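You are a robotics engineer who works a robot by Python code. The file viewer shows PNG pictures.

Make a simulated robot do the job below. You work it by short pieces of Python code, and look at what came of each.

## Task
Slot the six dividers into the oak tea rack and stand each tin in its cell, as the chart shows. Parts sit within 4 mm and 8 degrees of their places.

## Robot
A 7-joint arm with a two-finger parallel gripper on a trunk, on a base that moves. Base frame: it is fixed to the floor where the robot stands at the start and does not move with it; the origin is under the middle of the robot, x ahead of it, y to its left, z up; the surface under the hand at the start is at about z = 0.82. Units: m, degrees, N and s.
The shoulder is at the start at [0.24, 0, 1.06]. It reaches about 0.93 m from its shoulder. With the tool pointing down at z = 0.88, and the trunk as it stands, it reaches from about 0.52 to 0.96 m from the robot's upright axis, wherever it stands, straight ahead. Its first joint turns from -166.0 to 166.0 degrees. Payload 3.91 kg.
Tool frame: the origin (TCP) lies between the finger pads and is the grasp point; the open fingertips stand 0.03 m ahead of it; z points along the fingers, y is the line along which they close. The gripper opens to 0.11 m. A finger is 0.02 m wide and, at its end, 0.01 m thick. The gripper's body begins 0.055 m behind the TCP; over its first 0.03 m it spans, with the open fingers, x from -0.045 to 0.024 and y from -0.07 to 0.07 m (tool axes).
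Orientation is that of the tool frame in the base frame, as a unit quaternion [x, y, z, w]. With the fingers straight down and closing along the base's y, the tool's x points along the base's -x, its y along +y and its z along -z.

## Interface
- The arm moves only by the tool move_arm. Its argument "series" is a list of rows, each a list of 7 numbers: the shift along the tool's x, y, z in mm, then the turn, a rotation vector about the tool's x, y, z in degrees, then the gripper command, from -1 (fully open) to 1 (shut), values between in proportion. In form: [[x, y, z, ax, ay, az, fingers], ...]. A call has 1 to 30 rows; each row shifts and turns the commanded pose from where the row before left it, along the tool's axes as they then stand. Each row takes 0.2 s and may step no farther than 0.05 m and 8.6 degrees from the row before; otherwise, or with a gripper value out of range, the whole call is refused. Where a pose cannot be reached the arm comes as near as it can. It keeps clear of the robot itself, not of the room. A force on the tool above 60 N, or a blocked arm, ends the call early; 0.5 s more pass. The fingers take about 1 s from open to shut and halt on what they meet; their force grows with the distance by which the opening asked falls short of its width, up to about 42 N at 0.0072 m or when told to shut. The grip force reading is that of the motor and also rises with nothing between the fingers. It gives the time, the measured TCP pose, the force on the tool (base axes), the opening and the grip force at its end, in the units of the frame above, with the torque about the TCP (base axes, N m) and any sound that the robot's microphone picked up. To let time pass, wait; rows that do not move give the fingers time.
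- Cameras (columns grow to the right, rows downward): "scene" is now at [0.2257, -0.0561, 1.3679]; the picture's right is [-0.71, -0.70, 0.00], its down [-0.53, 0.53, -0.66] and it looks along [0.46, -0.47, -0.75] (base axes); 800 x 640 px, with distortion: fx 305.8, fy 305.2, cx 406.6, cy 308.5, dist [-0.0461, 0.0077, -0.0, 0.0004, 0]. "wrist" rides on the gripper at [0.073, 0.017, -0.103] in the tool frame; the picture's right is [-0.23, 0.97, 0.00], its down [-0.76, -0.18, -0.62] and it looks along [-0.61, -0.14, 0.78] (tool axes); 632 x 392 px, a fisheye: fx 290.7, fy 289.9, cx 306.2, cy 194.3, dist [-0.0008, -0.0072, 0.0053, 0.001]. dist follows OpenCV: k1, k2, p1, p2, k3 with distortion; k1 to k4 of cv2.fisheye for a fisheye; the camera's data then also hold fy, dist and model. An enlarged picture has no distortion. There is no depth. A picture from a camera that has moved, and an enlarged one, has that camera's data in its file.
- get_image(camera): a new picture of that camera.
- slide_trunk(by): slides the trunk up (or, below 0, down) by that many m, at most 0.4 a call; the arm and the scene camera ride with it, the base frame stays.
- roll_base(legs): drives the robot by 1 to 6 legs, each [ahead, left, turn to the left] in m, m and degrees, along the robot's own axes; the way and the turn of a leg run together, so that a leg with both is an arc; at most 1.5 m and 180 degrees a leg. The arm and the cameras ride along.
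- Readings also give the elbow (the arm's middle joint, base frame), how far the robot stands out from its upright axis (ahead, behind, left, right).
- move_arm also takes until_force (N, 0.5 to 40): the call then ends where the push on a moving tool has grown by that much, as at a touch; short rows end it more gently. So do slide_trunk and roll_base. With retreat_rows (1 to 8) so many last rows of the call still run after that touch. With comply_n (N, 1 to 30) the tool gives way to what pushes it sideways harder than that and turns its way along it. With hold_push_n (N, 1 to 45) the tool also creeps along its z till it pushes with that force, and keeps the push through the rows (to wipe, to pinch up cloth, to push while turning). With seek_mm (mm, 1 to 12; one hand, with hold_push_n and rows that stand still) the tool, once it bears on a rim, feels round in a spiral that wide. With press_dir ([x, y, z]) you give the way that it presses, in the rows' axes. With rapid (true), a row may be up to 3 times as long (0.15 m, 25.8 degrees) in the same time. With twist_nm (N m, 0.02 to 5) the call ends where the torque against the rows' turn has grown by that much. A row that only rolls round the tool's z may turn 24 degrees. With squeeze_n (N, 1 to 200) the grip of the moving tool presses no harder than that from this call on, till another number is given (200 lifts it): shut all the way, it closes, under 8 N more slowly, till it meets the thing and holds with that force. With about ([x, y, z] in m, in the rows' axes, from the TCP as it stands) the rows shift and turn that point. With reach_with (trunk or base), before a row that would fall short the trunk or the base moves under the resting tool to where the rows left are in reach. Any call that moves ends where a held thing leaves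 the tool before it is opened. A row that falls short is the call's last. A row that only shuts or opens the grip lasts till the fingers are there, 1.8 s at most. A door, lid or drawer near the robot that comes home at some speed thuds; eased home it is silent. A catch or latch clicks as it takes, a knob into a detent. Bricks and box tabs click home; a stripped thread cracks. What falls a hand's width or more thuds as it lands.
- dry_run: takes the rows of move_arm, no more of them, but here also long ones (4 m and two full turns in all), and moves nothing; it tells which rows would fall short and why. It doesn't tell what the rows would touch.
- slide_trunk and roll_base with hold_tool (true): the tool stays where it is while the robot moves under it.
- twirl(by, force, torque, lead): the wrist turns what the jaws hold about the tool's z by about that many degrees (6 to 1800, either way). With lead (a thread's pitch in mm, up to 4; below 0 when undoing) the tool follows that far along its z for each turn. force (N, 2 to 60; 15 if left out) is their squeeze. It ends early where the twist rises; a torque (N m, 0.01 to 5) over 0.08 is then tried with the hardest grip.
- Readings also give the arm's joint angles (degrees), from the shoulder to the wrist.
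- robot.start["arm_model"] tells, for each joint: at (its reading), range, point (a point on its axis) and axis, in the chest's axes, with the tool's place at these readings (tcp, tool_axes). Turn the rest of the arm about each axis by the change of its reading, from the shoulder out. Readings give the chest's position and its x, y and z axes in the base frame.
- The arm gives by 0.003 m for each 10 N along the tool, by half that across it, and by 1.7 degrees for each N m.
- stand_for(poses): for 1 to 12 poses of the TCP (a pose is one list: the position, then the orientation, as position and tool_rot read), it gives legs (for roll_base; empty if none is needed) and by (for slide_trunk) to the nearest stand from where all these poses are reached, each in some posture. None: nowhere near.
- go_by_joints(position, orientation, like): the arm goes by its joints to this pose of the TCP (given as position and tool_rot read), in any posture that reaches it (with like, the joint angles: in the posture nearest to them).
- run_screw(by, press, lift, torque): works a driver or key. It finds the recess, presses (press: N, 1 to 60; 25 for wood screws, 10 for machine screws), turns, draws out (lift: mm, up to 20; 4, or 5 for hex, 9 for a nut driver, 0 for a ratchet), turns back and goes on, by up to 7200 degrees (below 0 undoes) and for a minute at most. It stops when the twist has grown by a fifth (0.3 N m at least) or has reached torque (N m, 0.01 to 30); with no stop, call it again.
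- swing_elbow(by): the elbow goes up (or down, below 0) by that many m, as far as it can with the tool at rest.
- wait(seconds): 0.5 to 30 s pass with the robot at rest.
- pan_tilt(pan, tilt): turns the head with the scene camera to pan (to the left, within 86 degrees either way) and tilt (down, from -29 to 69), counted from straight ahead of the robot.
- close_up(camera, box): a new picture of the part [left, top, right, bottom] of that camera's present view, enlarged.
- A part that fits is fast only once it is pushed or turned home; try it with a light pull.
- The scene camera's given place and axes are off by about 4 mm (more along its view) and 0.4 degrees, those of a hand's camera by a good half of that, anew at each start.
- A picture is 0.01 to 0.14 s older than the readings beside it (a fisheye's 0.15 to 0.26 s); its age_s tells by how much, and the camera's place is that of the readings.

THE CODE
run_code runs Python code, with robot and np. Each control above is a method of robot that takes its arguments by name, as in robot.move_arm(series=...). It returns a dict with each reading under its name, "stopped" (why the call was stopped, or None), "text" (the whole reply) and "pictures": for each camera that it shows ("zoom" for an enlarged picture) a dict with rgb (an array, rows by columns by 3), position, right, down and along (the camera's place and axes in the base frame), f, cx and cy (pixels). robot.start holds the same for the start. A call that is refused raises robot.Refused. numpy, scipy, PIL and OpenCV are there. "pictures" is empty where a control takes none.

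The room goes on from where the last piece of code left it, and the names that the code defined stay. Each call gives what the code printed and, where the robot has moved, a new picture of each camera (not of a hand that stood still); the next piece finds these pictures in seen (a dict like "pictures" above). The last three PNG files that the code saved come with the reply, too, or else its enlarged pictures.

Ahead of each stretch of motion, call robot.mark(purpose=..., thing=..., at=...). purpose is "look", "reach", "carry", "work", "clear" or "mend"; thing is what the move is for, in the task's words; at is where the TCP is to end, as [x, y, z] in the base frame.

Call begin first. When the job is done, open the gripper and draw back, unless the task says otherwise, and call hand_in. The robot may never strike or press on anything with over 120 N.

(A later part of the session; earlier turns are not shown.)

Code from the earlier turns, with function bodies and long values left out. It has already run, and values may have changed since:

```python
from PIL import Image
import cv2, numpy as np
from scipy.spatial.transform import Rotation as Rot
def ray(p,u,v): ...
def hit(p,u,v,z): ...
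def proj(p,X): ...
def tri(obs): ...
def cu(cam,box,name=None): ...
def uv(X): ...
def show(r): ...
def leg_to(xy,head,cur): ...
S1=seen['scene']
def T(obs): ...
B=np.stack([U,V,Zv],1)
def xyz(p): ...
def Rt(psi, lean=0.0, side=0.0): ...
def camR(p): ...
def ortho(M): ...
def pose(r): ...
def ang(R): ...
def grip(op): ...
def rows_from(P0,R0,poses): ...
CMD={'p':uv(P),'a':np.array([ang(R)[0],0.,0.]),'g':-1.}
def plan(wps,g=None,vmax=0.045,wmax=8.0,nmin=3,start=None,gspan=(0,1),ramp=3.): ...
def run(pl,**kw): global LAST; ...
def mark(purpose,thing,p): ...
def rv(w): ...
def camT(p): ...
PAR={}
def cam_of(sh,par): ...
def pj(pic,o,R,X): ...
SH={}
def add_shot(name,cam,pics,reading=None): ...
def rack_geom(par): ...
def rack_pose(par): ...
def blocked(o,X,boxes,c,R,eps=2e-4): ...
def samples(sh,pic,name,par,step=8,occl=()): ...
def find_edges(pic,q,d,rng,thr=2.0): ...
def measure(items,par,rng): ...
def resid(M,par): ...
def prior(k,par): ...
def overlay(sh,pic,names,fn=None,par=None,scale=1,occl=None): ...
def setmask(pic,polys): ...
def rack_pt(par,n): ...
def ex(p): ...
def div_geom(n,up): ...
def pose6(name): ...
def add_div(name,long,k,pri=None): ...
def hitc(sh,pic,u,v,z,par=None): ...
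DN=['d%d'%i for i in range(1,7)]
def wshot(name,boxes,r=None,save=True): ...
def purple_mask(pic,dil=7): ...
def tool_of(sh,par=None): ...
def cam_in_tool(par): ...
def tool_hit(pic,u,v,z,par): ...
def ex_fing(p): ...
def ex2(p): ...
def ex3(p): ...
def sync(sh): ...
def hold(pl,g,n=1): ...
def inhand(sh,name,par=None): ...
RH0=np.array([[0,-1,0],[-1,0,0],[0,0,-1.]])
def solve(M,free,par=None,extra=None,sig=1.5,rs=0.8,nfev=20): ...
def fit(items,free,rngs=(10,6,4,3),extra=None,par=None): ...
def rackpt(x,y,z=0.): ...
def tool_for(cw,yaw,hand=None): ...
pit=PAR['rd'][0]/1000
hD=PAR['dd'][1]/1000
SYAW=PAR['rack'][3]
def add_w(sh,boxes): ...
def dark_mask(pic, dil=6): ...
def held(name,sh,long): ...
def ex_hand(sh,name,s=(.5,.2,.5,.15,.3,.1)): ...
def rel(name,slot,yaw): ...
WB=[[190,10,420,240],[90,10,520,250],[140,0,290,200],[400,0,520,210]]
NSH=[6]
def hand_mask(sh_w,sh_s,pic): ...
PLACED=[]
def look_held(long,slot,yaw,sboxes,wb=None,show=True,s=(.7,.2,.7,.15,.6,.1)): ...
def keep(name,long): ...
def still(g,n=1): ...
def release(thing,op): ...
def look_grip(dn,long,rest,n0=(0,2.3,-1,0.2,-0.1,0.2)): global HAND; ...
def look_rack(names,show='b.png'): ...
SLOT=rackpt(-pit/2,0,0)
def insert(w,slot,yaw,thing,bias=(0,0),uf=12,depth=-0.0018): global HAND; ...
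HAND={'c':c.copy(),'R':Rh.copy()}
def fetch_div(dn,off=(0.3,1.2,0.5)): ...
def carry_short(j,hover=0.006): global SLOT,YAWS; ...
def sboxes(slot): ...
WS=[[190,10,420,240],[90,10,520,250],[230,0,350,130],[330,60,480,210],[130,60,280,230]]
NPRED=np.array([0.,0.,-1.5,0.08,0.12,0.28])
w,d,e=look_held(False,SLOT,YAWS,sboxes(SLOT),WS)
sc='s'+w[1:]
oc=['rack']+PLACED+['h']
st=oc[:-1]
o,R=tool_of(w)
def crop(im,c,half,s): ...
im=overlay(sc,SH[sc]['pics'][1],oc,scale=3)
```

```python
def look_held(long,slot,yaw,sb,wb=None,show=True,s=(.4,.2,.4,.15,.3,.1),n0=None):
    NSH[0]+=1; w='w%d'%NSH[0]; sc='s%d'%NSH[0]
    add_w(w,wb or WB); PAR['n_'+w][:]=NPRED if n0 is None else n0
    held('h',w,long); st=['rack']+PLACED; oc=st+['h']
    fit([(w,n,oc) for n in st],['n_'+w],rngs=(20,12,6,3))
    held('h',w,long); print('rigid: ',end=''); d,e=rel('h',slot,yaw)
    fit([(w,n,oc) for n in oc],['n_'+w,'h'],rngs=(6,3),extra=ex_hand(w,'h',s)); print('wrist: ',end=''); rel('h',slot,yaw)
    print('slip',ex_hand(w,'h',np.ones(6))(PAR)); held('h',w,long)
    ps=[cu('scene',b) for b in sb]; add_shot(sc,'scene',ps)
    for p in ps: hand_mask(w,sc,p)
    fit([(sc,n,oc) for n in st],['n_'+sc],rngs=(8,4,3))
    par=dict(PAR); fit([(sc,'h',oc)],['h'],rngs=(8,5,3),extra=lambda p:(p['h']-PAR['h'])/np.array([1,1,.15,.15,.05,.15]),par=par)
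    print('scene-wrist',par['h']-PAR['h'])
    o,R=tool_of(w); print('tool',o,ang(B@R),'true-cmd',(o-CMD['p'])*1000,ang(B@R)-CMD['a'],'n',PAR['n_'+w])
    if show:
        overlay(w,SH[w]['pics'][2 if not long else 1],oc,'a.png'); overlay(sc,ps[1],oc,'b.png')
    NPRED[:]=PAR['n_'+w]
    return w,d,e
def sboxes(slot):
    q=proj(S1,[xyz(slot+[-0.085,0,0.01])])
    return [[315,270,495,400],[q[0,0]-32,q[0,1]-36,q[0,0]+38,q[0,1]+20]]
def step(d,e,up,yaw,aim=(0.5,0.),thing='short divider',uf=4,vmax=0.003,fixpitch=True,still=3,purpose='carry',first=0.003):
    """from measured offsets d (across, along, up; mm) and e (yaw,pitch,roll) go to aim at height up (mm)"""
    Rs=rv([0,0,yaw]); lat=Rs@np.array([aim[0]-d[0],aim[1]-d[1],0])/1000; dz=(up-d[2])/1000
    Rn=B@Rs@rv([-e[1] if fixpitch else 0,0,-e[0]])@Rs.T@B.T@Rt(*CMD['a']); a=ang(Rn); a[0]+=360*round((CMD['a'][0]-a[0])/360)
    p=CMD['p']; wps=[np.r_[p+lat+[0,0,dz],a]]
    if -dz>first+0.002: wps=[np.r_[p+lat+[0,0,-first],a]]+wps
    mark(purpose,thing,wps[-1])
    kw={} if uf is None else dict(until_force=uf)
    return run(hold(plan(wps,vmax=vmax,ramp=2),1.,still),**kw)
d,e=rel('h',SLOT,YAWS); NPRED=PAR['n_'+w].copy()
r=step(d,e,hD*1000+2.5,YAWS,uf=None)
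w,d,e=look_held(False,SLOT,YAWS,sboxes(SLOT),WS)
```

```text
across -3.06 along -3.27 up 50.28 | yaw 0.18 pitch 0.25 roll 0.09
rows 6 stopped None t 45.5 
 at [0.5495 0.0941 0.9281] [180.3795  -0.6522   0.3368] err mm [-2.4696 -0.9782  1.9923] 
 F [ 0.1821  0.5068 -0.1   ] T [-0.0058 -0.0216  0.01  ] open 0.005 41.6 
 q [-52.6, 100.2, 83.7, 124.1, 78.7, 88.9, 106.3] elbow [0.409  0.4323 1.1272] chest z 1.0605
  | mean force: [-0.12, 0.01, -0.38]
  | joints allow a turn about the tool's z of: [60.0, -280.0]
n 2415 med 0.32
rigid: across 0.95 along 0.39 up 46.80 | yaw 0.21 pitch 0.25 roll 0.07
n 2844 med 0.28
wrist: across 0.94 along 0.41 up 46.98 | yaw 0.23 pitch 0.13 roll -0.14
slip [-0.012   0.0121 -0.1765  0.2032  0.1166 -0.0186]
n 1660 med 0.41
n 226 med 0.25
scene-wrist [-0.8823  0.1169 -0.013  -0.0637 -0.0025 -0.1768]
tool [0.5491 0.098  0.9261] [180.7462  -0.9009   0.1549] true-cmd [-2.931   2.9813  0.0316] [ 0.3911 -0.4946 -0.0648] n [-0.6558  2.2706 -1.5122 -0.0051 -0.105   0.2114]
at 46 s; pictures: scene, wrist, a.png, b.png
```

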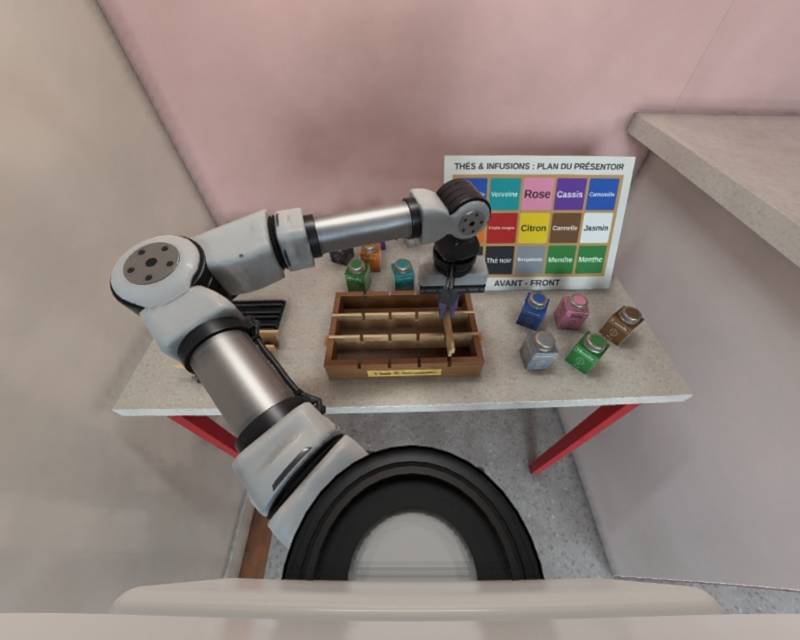

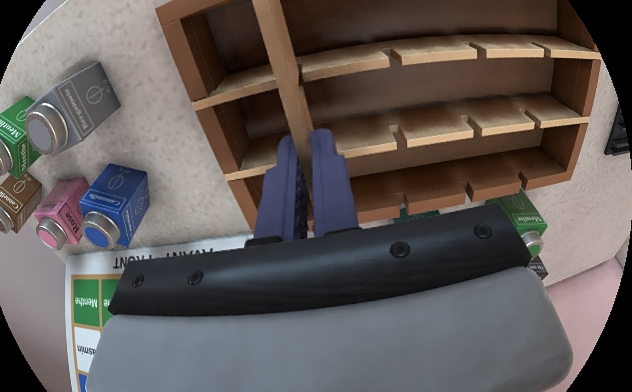

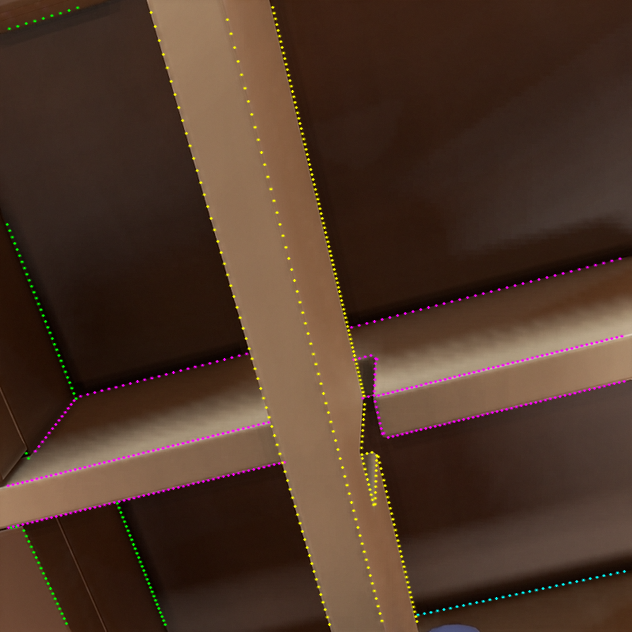

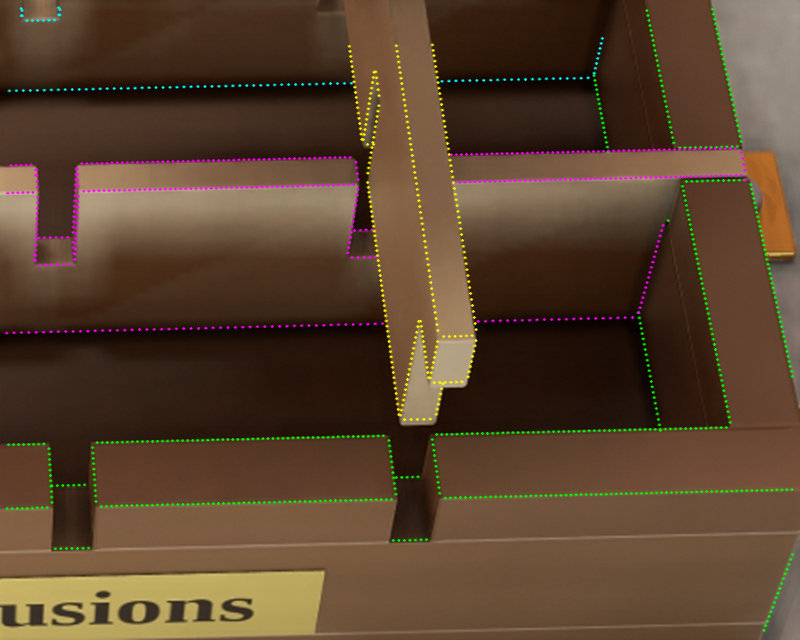

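```python
r=step(d,e,hD*1000-18.5,YAWS,aim=(0.45,0.2),fixpitch=False,vmax=0.004,first=0.0015)
w,d,e=look_held(False,SLOT,YAWS,sboxes(SLOT),WS)
```

```text
rows 10 stopped None t 47.7 
 at [0.5499 0.0949 0.9061] [179.913   -0.2456   0.2662] err mm [-1.9017 -0.6069  1.0174] 
 F [ 0.3402  0.2329 -0.7   ] T [-0.0049 -0.0357 -0.02  ] open 0.005 41.5 
 q [-52.3, 98.8, 86.4, 124.4, 81.0, 87.6, 106.6] elbow [0.4117 0.4307 1.1181] chest z 1.0605
  | mean force: [0.06, -0.21, -0.38]
  | joints allow a turn about the tool's z of: [60.0, -280.0]
n 2340 med 0.55
rigid: across 0.93 along 0.31 up 25.48 | yaw -0.28 pitch -0.11 roll -0.04
n 2765 med 0.48
wrist: across 0.96 along 0.47 up 25.35 | yaw -0.25 pitch -0.22 roll -0.21
slip [-0.0002 -0.0404  0.1129  0.1559 -0.015  -0.0459]
n 1579 med 0.46
n 181 med 0.22
scene-wrist [-0.6034 -0.0748 -0.0133 -0.0735  0.001  -0.0978]
tool [0.5492 0.0981 0.9048] [180.2424  -0.4131   0.2703] true-cmd [-2.5888  2.5282 -0.2947] [ 0.1019 -0.0068  0.0506] n [-0.506   2.4859 -1.6715 -0.0007 -0.0335  0.2723]
at 48 s; pictures: scene, wrist, a.png, b.png
```

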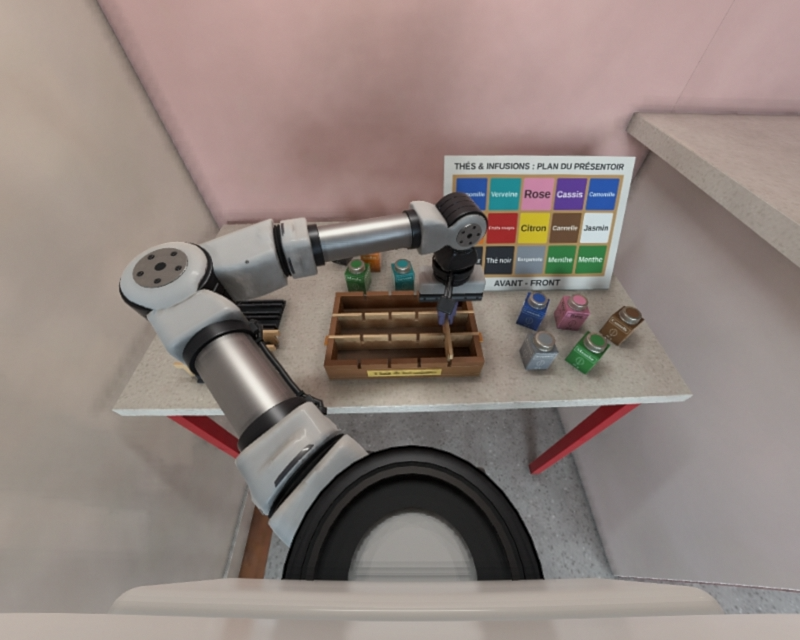

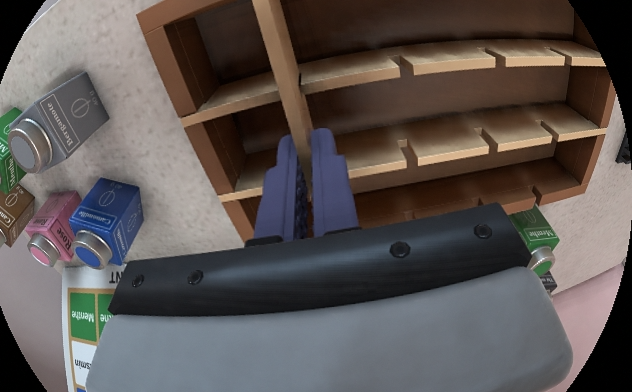

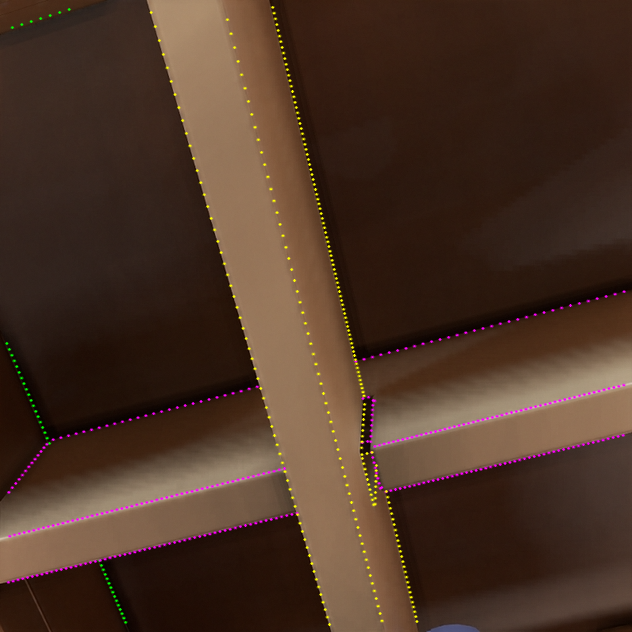

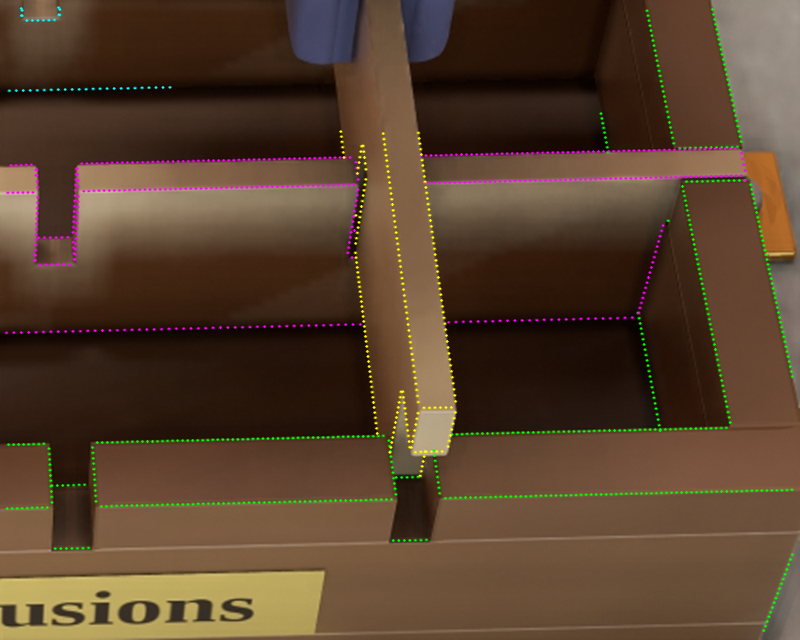

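```python
r=step(d,e,15.2,YAWS,aim=(0.25,0.25),fixpitch=False,vmax=0.003,first=0.001)
w,d,e=look_held(False,SLOT,YAWS,sboxes(SLOT),WS)
```

```text
rows 8 stopped None t 49.5 
 at [0.5498 0.0946 0.8969] [179.913   -0.2456   0.2662] err mm [-1.8854 -1.6454  2.1018] 
 F [ 0.3572 -0.0494 -0.4   ] T [-0.0066 -0.0075 -0.01  ] open 0.005 42.1 
 q [-52.3, 98.1, 87.7, 124.6, 82.3, 86.9, 106.5] elbow [0.413  0.4324 1.1095] chest z 1.0605
  | mean force: [0.23, 0.2, -0.17]
  | joints allow a turn about the tool's z of: [60.0, -280.0]
n 2339 med 0.58
rigid: across 0.49 along 0.49 up 14.87 | yaw -0.29 pitch -0.30 roll -0.10
n 2761 med 0.43
wrist: across 0.55 along 0.37 up 14.77 | yaw -0.28 pitch -0.37 roll -0.26
slip [ 0.1403 -0.0463  0.0906  0.1644  0.0532 -0.0248]
n 1509 med 0.46
n 152 med 0.21
scene-wrist [-0.5721 -0.105  -0.0093 -0.0387 -0.0026 -0.0646]
tool [0.5493 0.0985 0.8942] [180.2346  -0.3331   0.3149] true-cmd [-2.4638  2.27   -0.6127] [-0.1853  0.0732  0.0951] n [-0.5439  4.6852 -2.3856 -0.0101  0.0765  0.2088]
at 50 s; pictures: scene, wrist, a.png, b.png
```

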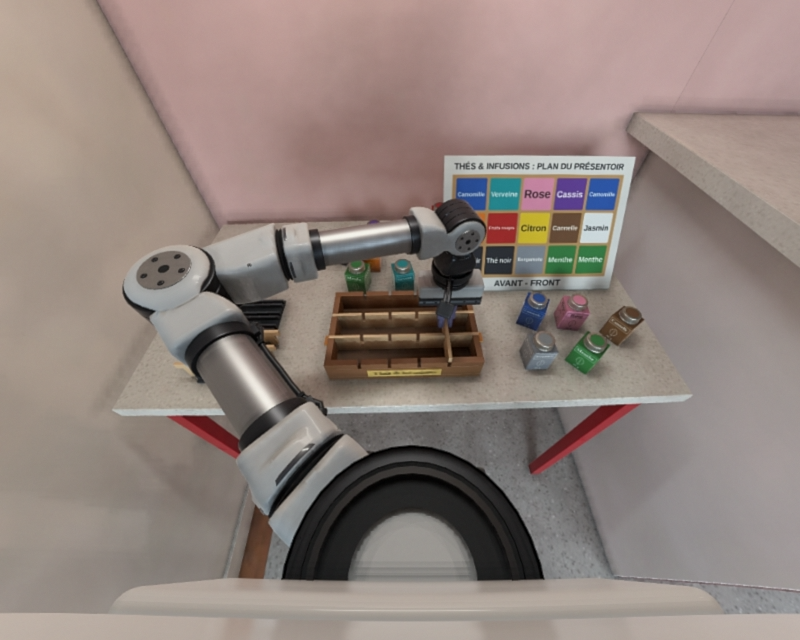

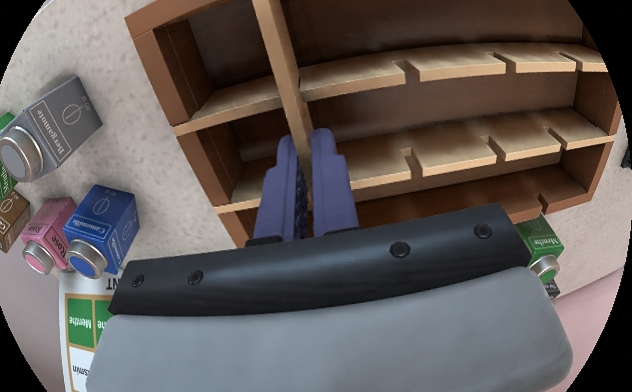

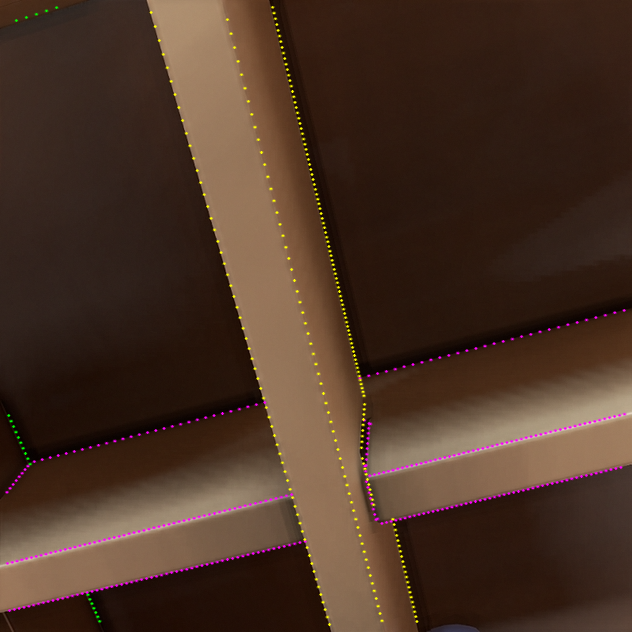

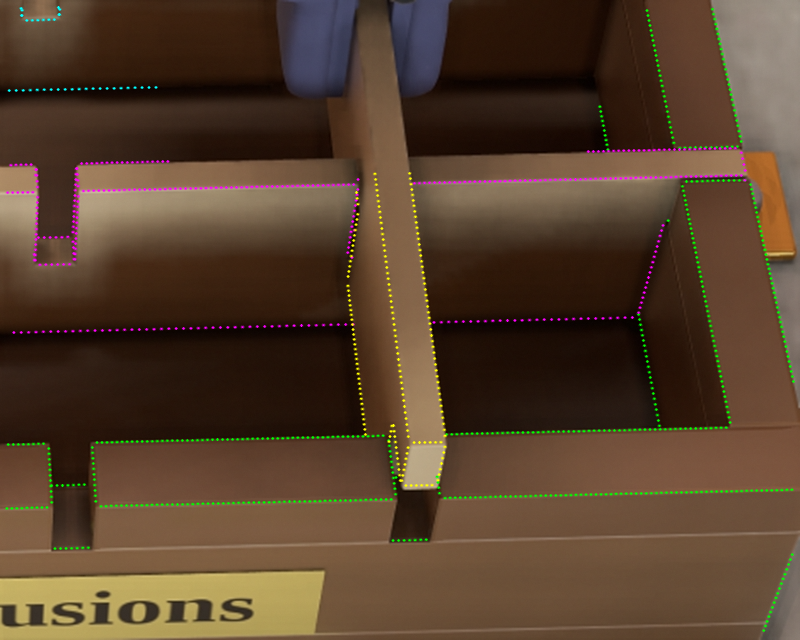

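```python
e2=e.copy(); e2[0]=-0.14
r=step(d,e2,-1.0,YAWS,aim=(0.0,0.3),fixpitch=False,vmax=0.0025,first=0.0004,uf=6,still=2)
w,d,e=look_held(False,SLOT,YAWS,sboxes(SLOT),WS)
```

```text
rows 10 stopped None t 51.7 
 at [0.551  0.0953 0.882 ] [180.3783  -0.4541   0.1741] err mm [-0.526  -1.4251  3.0717] 
 F [0.1906 0.3656 3.4   ] T [-0.0042  0.0706 -0.06  ] open 0.005 42.3 
 q [-52.2, 97.2, 89.7, 124.9, 84.1, 85.9, 105.9] elbow [0.4135 0.4322 1.1046] chest z 1.0606
  | mean force: [-0.07, 1.67, 2.72]
  | joints allow a turn about the tool's z of: [60.0, -280.0]
n 2334 med 0.59
rigid: across 0.38 along 0.54 up -0.11 | yaw 0.17 pitch -0.34 roll 0.05
n 2750 med 0.41
wrist: across 0.44 along 0.44 up -0.32 | yaw 0.14 pitch -0.30 roll -0.15
slip [ 0.1267 -0.0666  0.1852  0.201  -0.0454  0.0449]
n 1399 med 0.45
n 128 med 0.21
scene-wrist [-0.6918  0.0067 -0.0166 -0.1782  0.002  -0.1812]
tool [0.5493 0.0986 0.8792] [180.7184  -0.3032   0.1666] true-cmd [-2.2087  1.8904  0.264 ] [ 0.1584  0.1031 -0.0532] n [-1.1831  2.1701 -1.6937  0.1058  0.1706  0.3857]
at 52 s; pictures: scene, wrist, a.png, b.png
```

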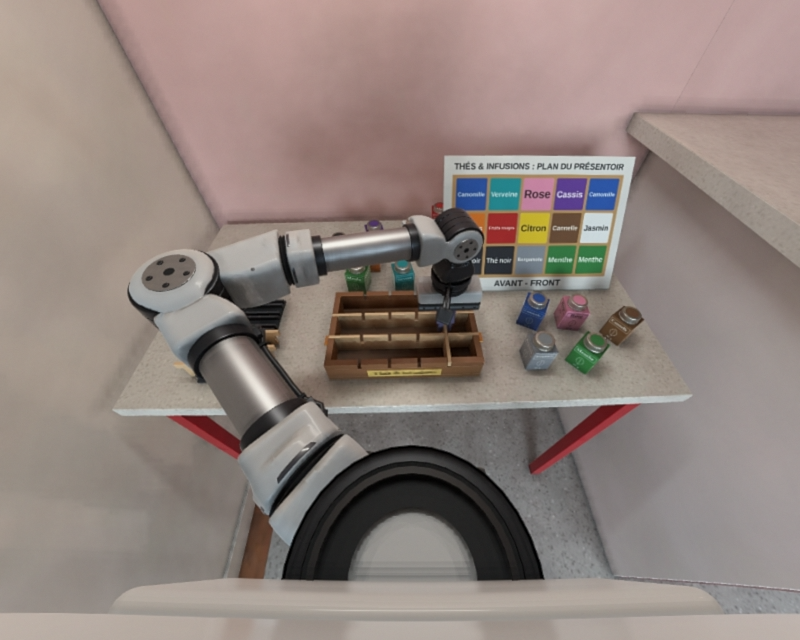

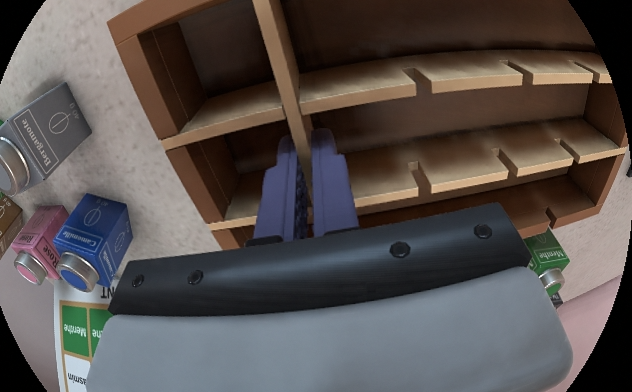

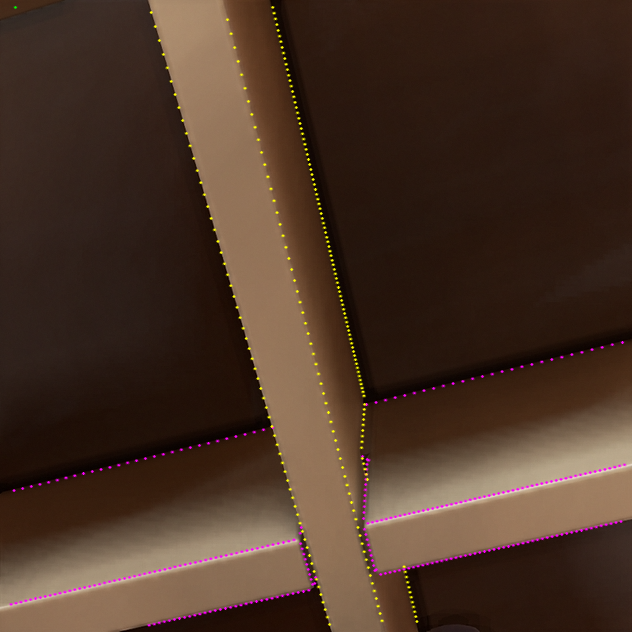

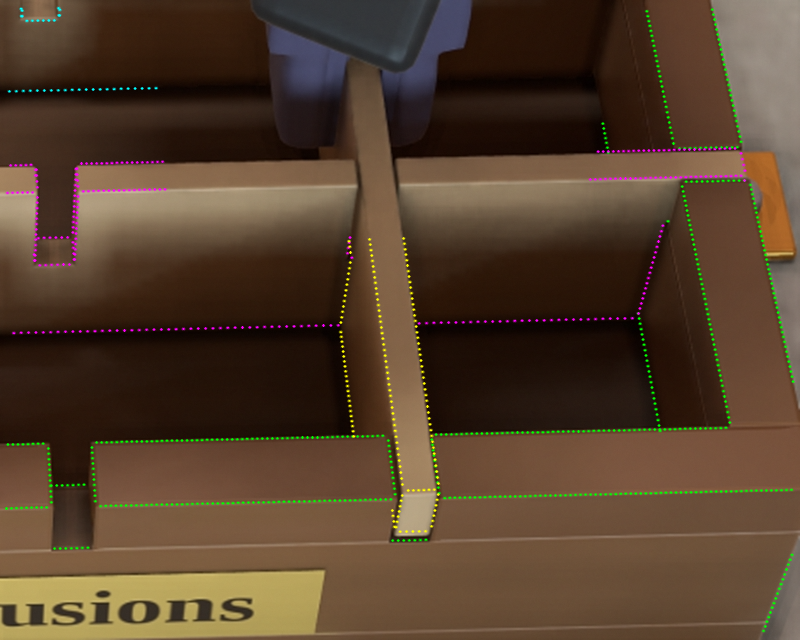

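```python
keep('S1',False)
def fetch_div(dn,off=(0.2,0.,0.)):
    release('short divider',0.022)
    k=PAR[dn]; tg=np.array([(k[0]+off[0])/1000,(k[1]+off[1])/1000,(k[2]+off[2])/1000+0.006,270+k[3],0.0,0.0])
    p=CMD['p']; a=CMD['a']; mark('reach','short divider',tg)
    pl=plan([(p[0],p[1],0.903),(p[0],p[1]+0.02,0.932,*(a+(tg[3:]-a)*0.1)),(tg[0],tg[1]-0.025,0.932,*(a+(tg[3:]-a)*0.95)),(tg[0],tg[1],0.905,*tg[3:]),tg],vmax=0.04,ramp=4)
    return run(hold(hold(pl,CMD['g'],2),1.))
r=fetch_div('d3')
w=look_grip('d3',False,DN[:2],n0=(0.5,1.2,-1,0.2,-0.1,0.15))
look_rack(['LB','LF','S1']); rel('LB',rackpt(pit/2,0,0),SYAW);rel('LF',rackpt(-pit/2,0,0),SYAW);rel('S1',SLOT,YAWS);
```

```text
rows 1 stopped None t 52.5 
 at [0.5499 0.0954 0.8794] [180.2735  -0.2449   0.2671] err mm [-1.5974 -1.2768  0.4717] 
 F [ 0.5731 -0.1073 -0.2   ] T [0.0199 0.0224 0.01  ] open 0.0221 0.1 
 q [-52.2, 97.1, 89.8, 124.9, 84.3, 85.8, 105.9] elbow [0.4156 0.431  1.1076] chest z 1.0605
  | mean force: [0.01, 0.03, 1.49]
  | joints allow a turn about the tool's z of: [60.0, -280.0]
rows 20 stopped None t 57.0 
 at [0.5371 0.5291 0.8727] [270.1599   0.2551   0.0255] err mm [0.2696 0.2146 0.4733] 
 F [-0.9543 -0.6239  0.3   ] T [0.0058 0.0216 0.03  ] open 0.0054 42.1 
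 q [-94.7, 96.0, 92.7, 100.5, 84.3, 86.2, 83.2] elbow [0.1782 0.5347 1.0966] chest z 1.0605
  | mean force: [-0.29, 0.01, -0.2]
  | joints allow a turn about the tool's z of: [80.0, -250.0]
n 1018 med 0.25
n 1088 med 0.25
n 1086 med 0.25
tool [0.5372 0.5301 0.8712] [270.2313  -0.0433   0.8694] true-cmd [ 0.3978  1.2306 -0.9977] [-0.0943 -0.0433  0.8694] n [-1.9701  2.257  -0.0548  0.3366 -0.7541  0.0665]
part [536.7615 528.8142 866.768    0.2171  -0.0045  -0.7644] was [536.6415 528.8384 866.2267   0.3256  -0.021    0.3504]
in hand [1.2563 0.5505 4.4522] [-0.105   0.048   0.0136]
n 1768 med 0.39
n 3541 med 0.29
across 0.11 along -0.14 up -0.32 | yaw 0.06 pitch 0.05 roll 0.37
across 0.35 along -0.32 up -0.41 | yaw 0.06 pitch 0.13 roll 0.34
across 0.34 along 0.52 up -0.13 | yaw -0.03 pitch -0.34 roll -0.30
at 57 s; pictures: scene, wrist, a.png, b.png
```

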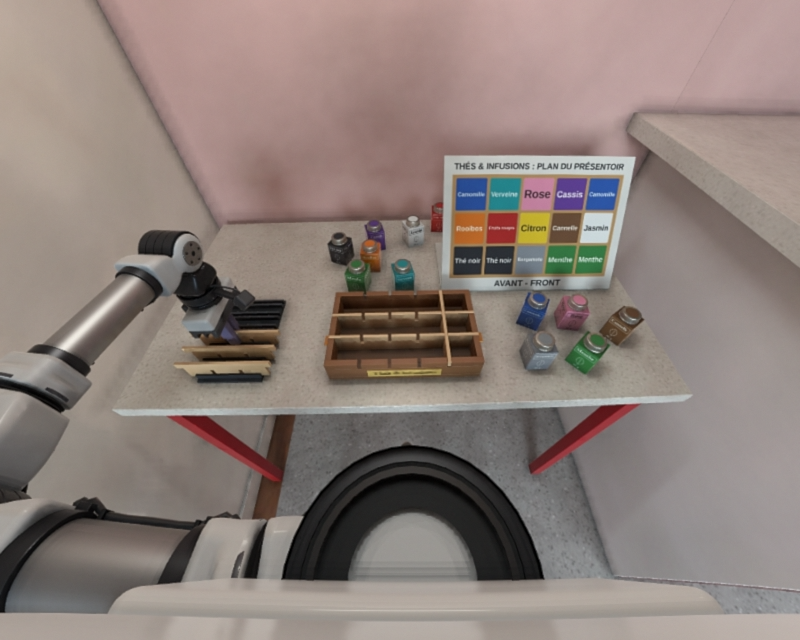

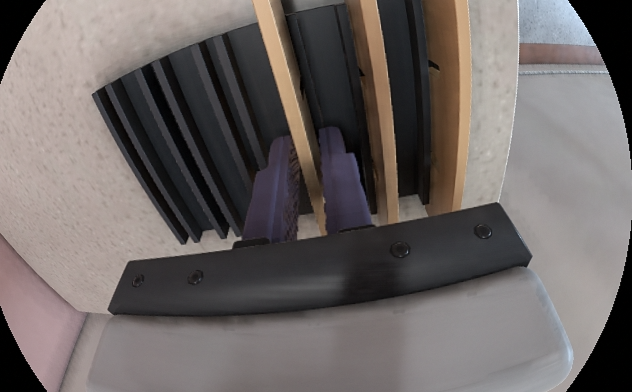

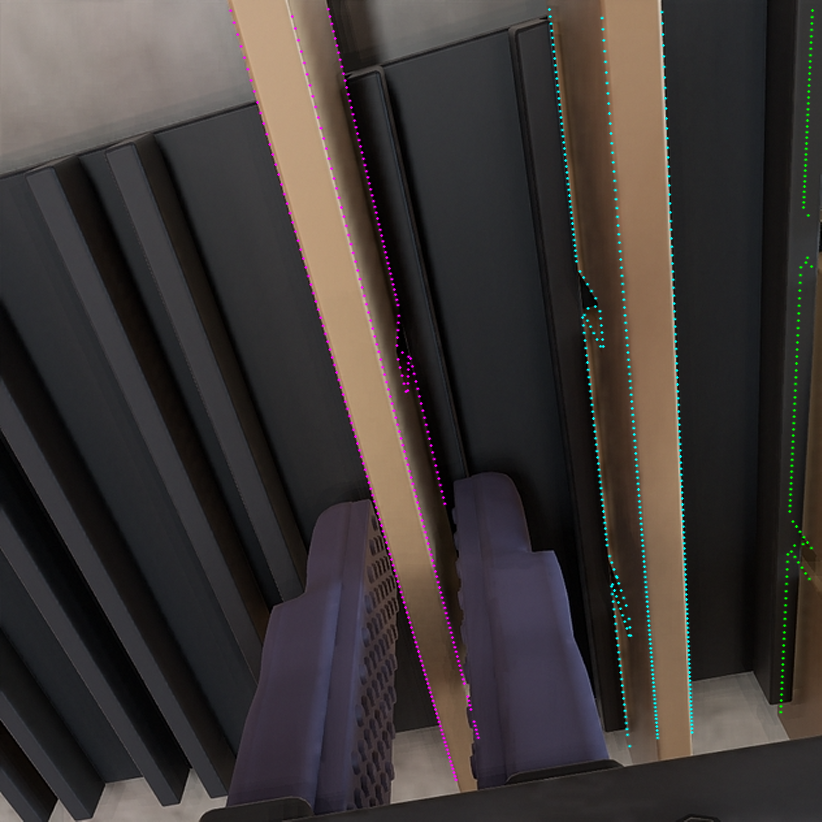

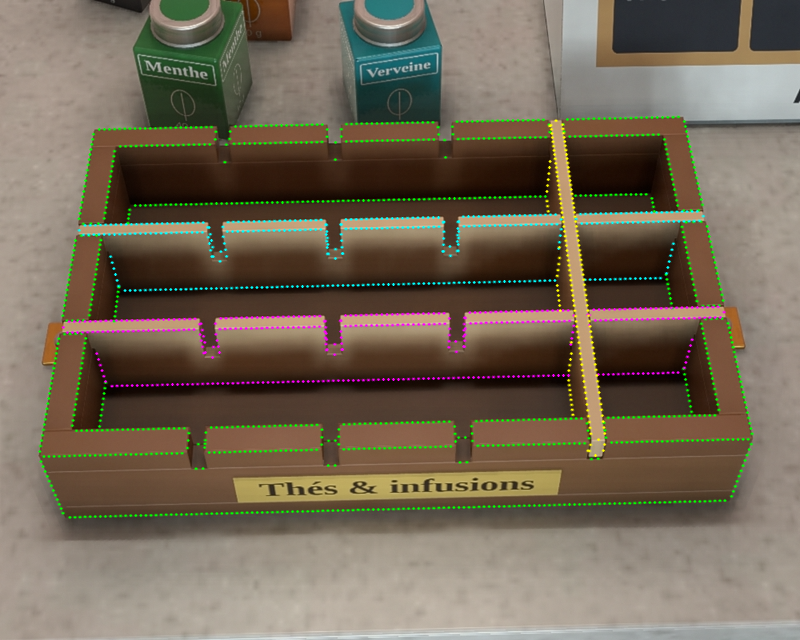

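```python
HAND['c'][1]=-0.00025; HAND['R']=rv([-0.05,0.05,0.13])@RH0
OFF=np.array([-0.0029,0.0028,0.,0.15,-0.1,0.])
def carry_short(j,hover=0.005):
    global SLOT,YAWS
    SLOT=rackpt(0,j*pit,0); YAWS=SYAW-90
    tg=tool_for(SLOT+[0.0002,-0.0002,hD+hover],YAWS)-OFF; p=CMD['p']; a=CMD['a']; zt=tg[2]
    mark('carry','short divider',tool_for(SLOT,YAWS))
    am=a+(tg[3:]-a)*0.12
    pl=plan([(p[0],p[1]-0.001,p[2]+0.03),(p[0],p[1]-0.025,zt+0.02,*am),(tg[0]+0.002,tg[1]+0.025,zt+0.034,*(tg[3:]+[3,0,0])),(tg[0],tg[1],zt+0.022,*tg[3:]),tg],vmax=0.04,ramp=4)
    return run(hold(pl,1.,3))
def refit_hand(w,s=(.7,.3,.8,.2,.25,.15)):
    global HAND
    oc=['rack']+PLACED+['h']; held('h',w,False)
    fit([(w,'h',oc)],['h'],rngs=(10,6,3),extra=ex_hand(w,'h',s)); print('slip',ex_hand(w,'h',np.ones(6))(PAR))
    c,Rh=inhand(w,'h'); HAND={'c':c.copy(),'R':Rh.copy()}; print('in hand',c*1000,Rot.from_matrix(Rh@RH0.T).as_rotvec(degrees=True))
    overlay(w,SH[w]['pics'][2],oc,'a.png'); return rel('h',SLOT,YAWS)
r=carry_short(-0.5)
NPRED=np.array([-0.5,2.7,-1.5,0.,0.,0.25])
w,d,e=look_held(False,SLOT,YAWS,sboxes(SLOT),WS)
```

```text
rows 20 stopped None t 61.1 
 at [0.5506 0.149  0.9242] [180.1685  -0.0937   0.2091] err mm [-1.0809 -2.8253  0.6532] 
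 F [-0.0748  0.0664 -0.4   ] T [-0.0008  0.0141  0.    ] open 0.0053 41.9 
 q [-60.9, 99.9, 83.9, 125.2, 78.4, 89.1, 113.8] elbow [0.3712 0.4649 1.1269] chest z 1.0605
  | mean force: [0.24, -0.16, -0.52]
  | joints allow a turn about the tool's z of: [60.0, -290.0]
n 3090 med 0.31
rigid: across 2.01 along -0.66 up 48.30 | yaw 0.05 pitch 0.08 roll 0.01
n 3527 med 0.29
wrist: across 2.00 along -0.61 up 48.54 | yaw 0.09 pitch -0.08 roll -0.04
slip [-0.0511  0.008  -0.2457  0.0492  0.1532 -0.0333]
n 1799 med 0.38
n 226 med 0.33
scene-wrist [-0.708  -0.2151 -0.0029  0.0586 -0.0057 -0.0623]
tool [0.5479 0.1528 0.9226] [180.5477  -0.1266   0.0436] true-cmd [-3.749   0.9891 -0.9789] [ 0.203  -0.1766 -0.0065] n [-0.0376  2.8455 -1.6545  0.1396 -0.0449  0.1996]
at 61 s; pictures: scene, wrist, a.png, b.png
```

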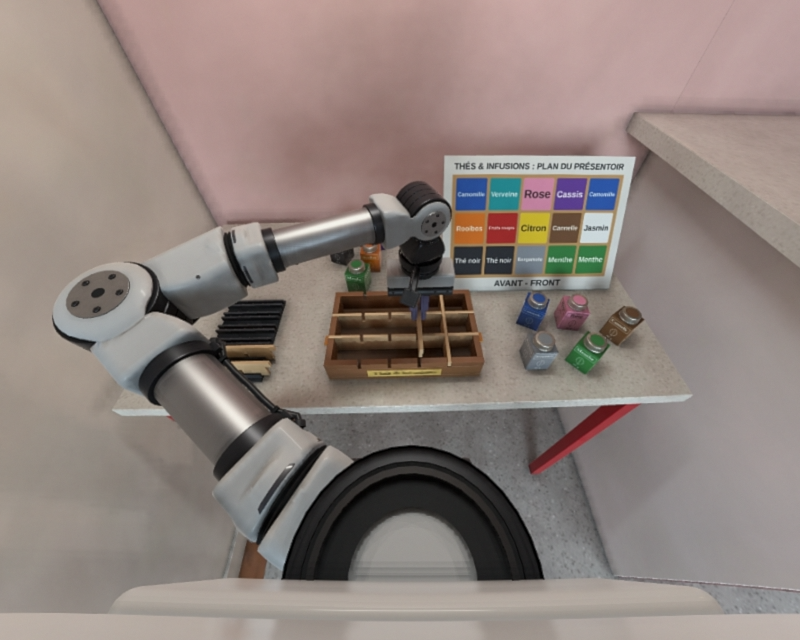

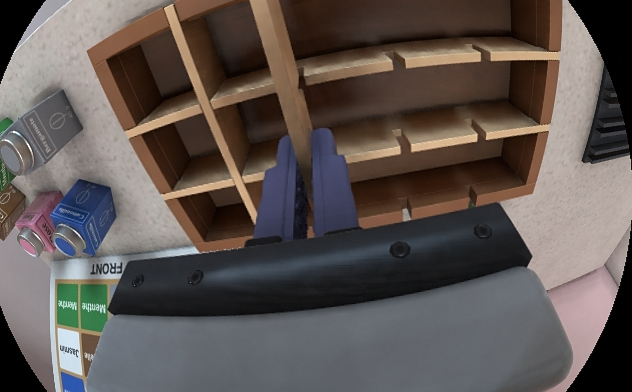

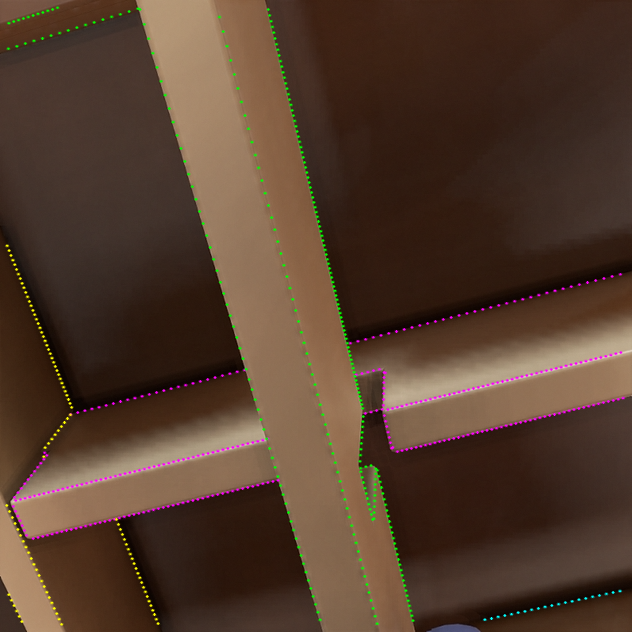

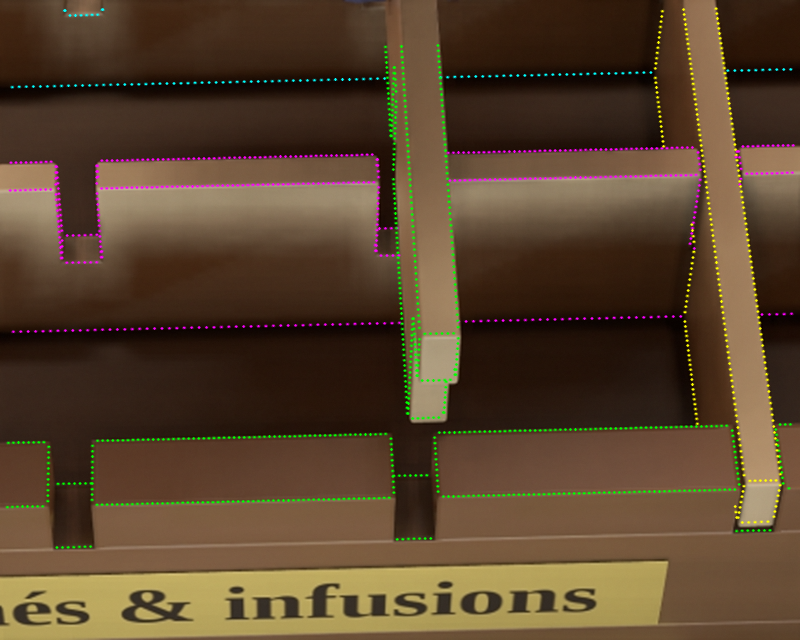

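```python
e2=e.copy(); e2[0]=0
r=step(d,e2,hD*1000-18.5,YAWS,aim=(0.0,0.25),fixpitch=False,vmax=0.004,first=0.001)
w,d,e=look_held(False,SLOT,YAWS,sboxes(SLOT),WS)
```

```text
rows 11 stopped stopped in row 9: the force on the tool changed by as much as was asked; the commanded pose now lies on the row's line, as far along as the tool got t 63.5 
 at [0.5507 0.1527 0.9039] [180.2729   0.0111   0.256 ] err mm [-1.9204 -1.1532  2.8766] 
 F [-0.8639  0.2316 -0.5   ] T [-0.0158  0.0274  0.    ] open 0.0053 41.9 
 q [-61.2, 98.5, 86.5, 125.7, 81.0, 87.7, 113.9] elbow [0.3716 0.4673 1.1152] chest z 1.0605
  | joints allow a turn about the tool's z of: [50.0, -290.0]
  | stopped in row 9: the force on the tool changed by as much as was asked; the commanded pose now lies on the row's line, as far along as the tool got
n 2907 med 0.36
rigid: across -0.09 along 0.43 up 27.56 | yaw 0.19 pitch -0.01 roll 0.18
n 3324 med 0.31
wrist: across -0.08 along 0.43 up 27.66 | yaw 0.14 pitch -0.05 roll 0.14
slip [ 0.0203 -0.0174 -0.1097  0.0295  0.0288  0.0368]
n 1721 med 0.54
n 177 med 0.29
scene-wrist [-0.5572  0.2349 -0.0092 -0.0917 -0.0015 -0.0745]
tool [0.549  0.1549 0.9018] [180.6753  -0.0271  -0.1228] true-cmd [-3.5525  1.0742  0.7939] [ 0.3306 -0.0771 -0.1728] n [-0.2784  2.0588 -2.4276  0.3452 -0.0181  0.3199]
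at 63 s; pictures: scene, wrist, a.png, b.png
```

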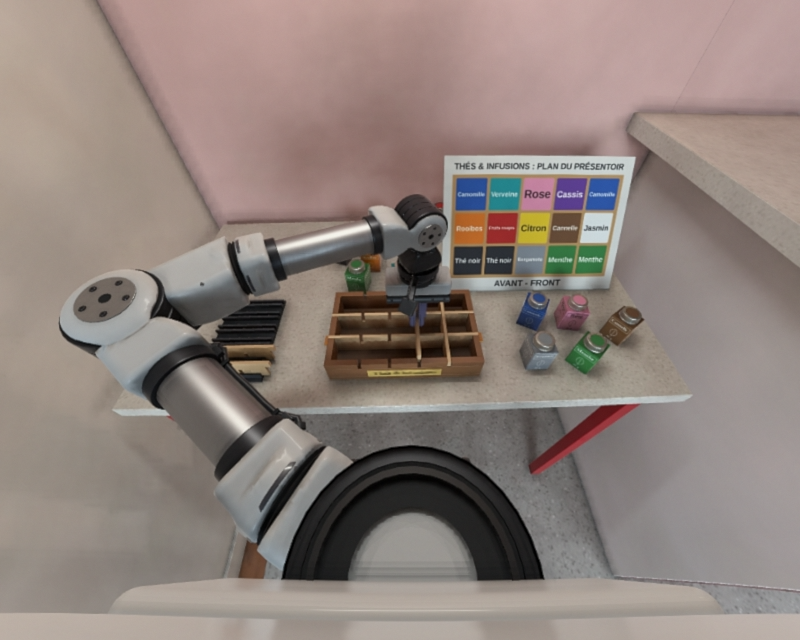

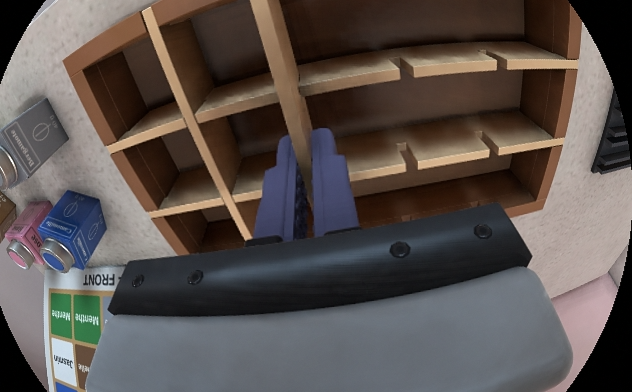

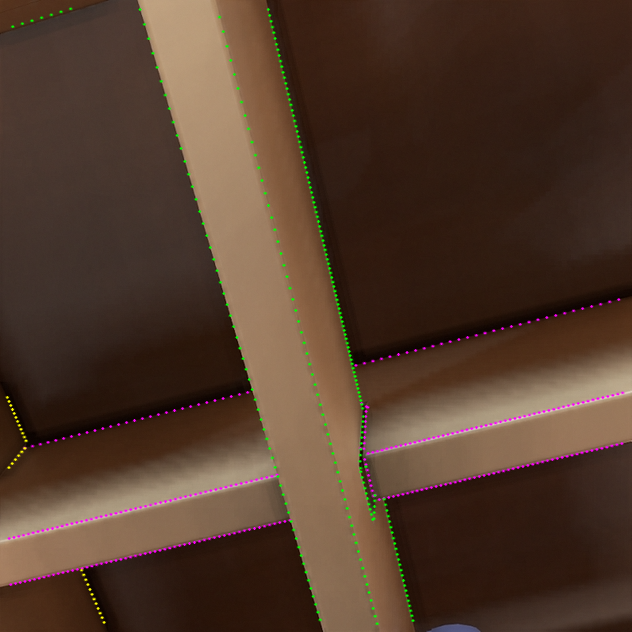

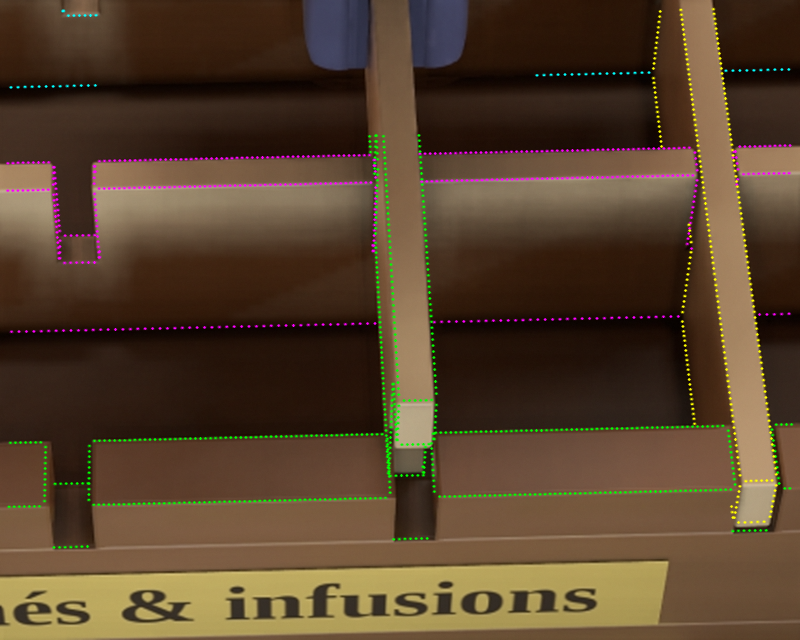

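```python
CMD['p'][2]+=0.0016
e2=e.copy(); e2[0]=0.04
r=step(d,e2,-1.0,YAWS,aim=(0.1,0.0),fixpitch=False,vmax=0.003,first=0.001,uf=6,still=2)
w,d,e=look_held(False,SLOT,YAWS,sboxes(SLOT),WS)
```

```text
rows 13 stopped None t 66.2 
 at [0.5516 0.1507 0.8769] [180.2729   0.0111   0.256 ] err mm [-0.5223 -2.8835  2.8338] 
 F [-0.1835  0.6974 -0.8   ] T [-0.0034  0.0565  0.    ] open 0.0053 42.0 
 q [-60.8, 96.8, 90.1, 126.1, 84.5, 85.8, 113.4] elbow [0.3759 0.4654 1.1028] chest z 1.0605
  | mean force: [-0.15, 0.19, -0.14]
  | joints allow a turn about the tool's z of: [50.0, -290.0]
n 2610 med 0.24
rigid: across 0.39 along 0.22 up 0.30 | yaw 0.11 pitch -0.05 roll 0.07
n 3018 med 0.2
wrist: across 0.50 along 0.11 up 0.15 | yaw 0.07 pitch -0.03 roll 0.05
slip [ 0.1174 -0.1018  0.1408  0.0147 -0.0255  0.0435]
n 1497 med 0.44
n 128 med 0.34
scene-wrist [-0.3507  0.129  -0.0078 -0.0436 -0.0003 -0.0636]
tool [0.5488 0.1544 0.8746] [180.6059   0.0024  -0.0167] true-cmd [-3.3404  0.786   0.4931] [ 0.3011 -0.0476 -0.0668] n [-0.1621  2.1546 -1.3807  0.1906  0.0294  0.235 ]
at 66 s; pictures: scene, wrist, a.png, b.png
```

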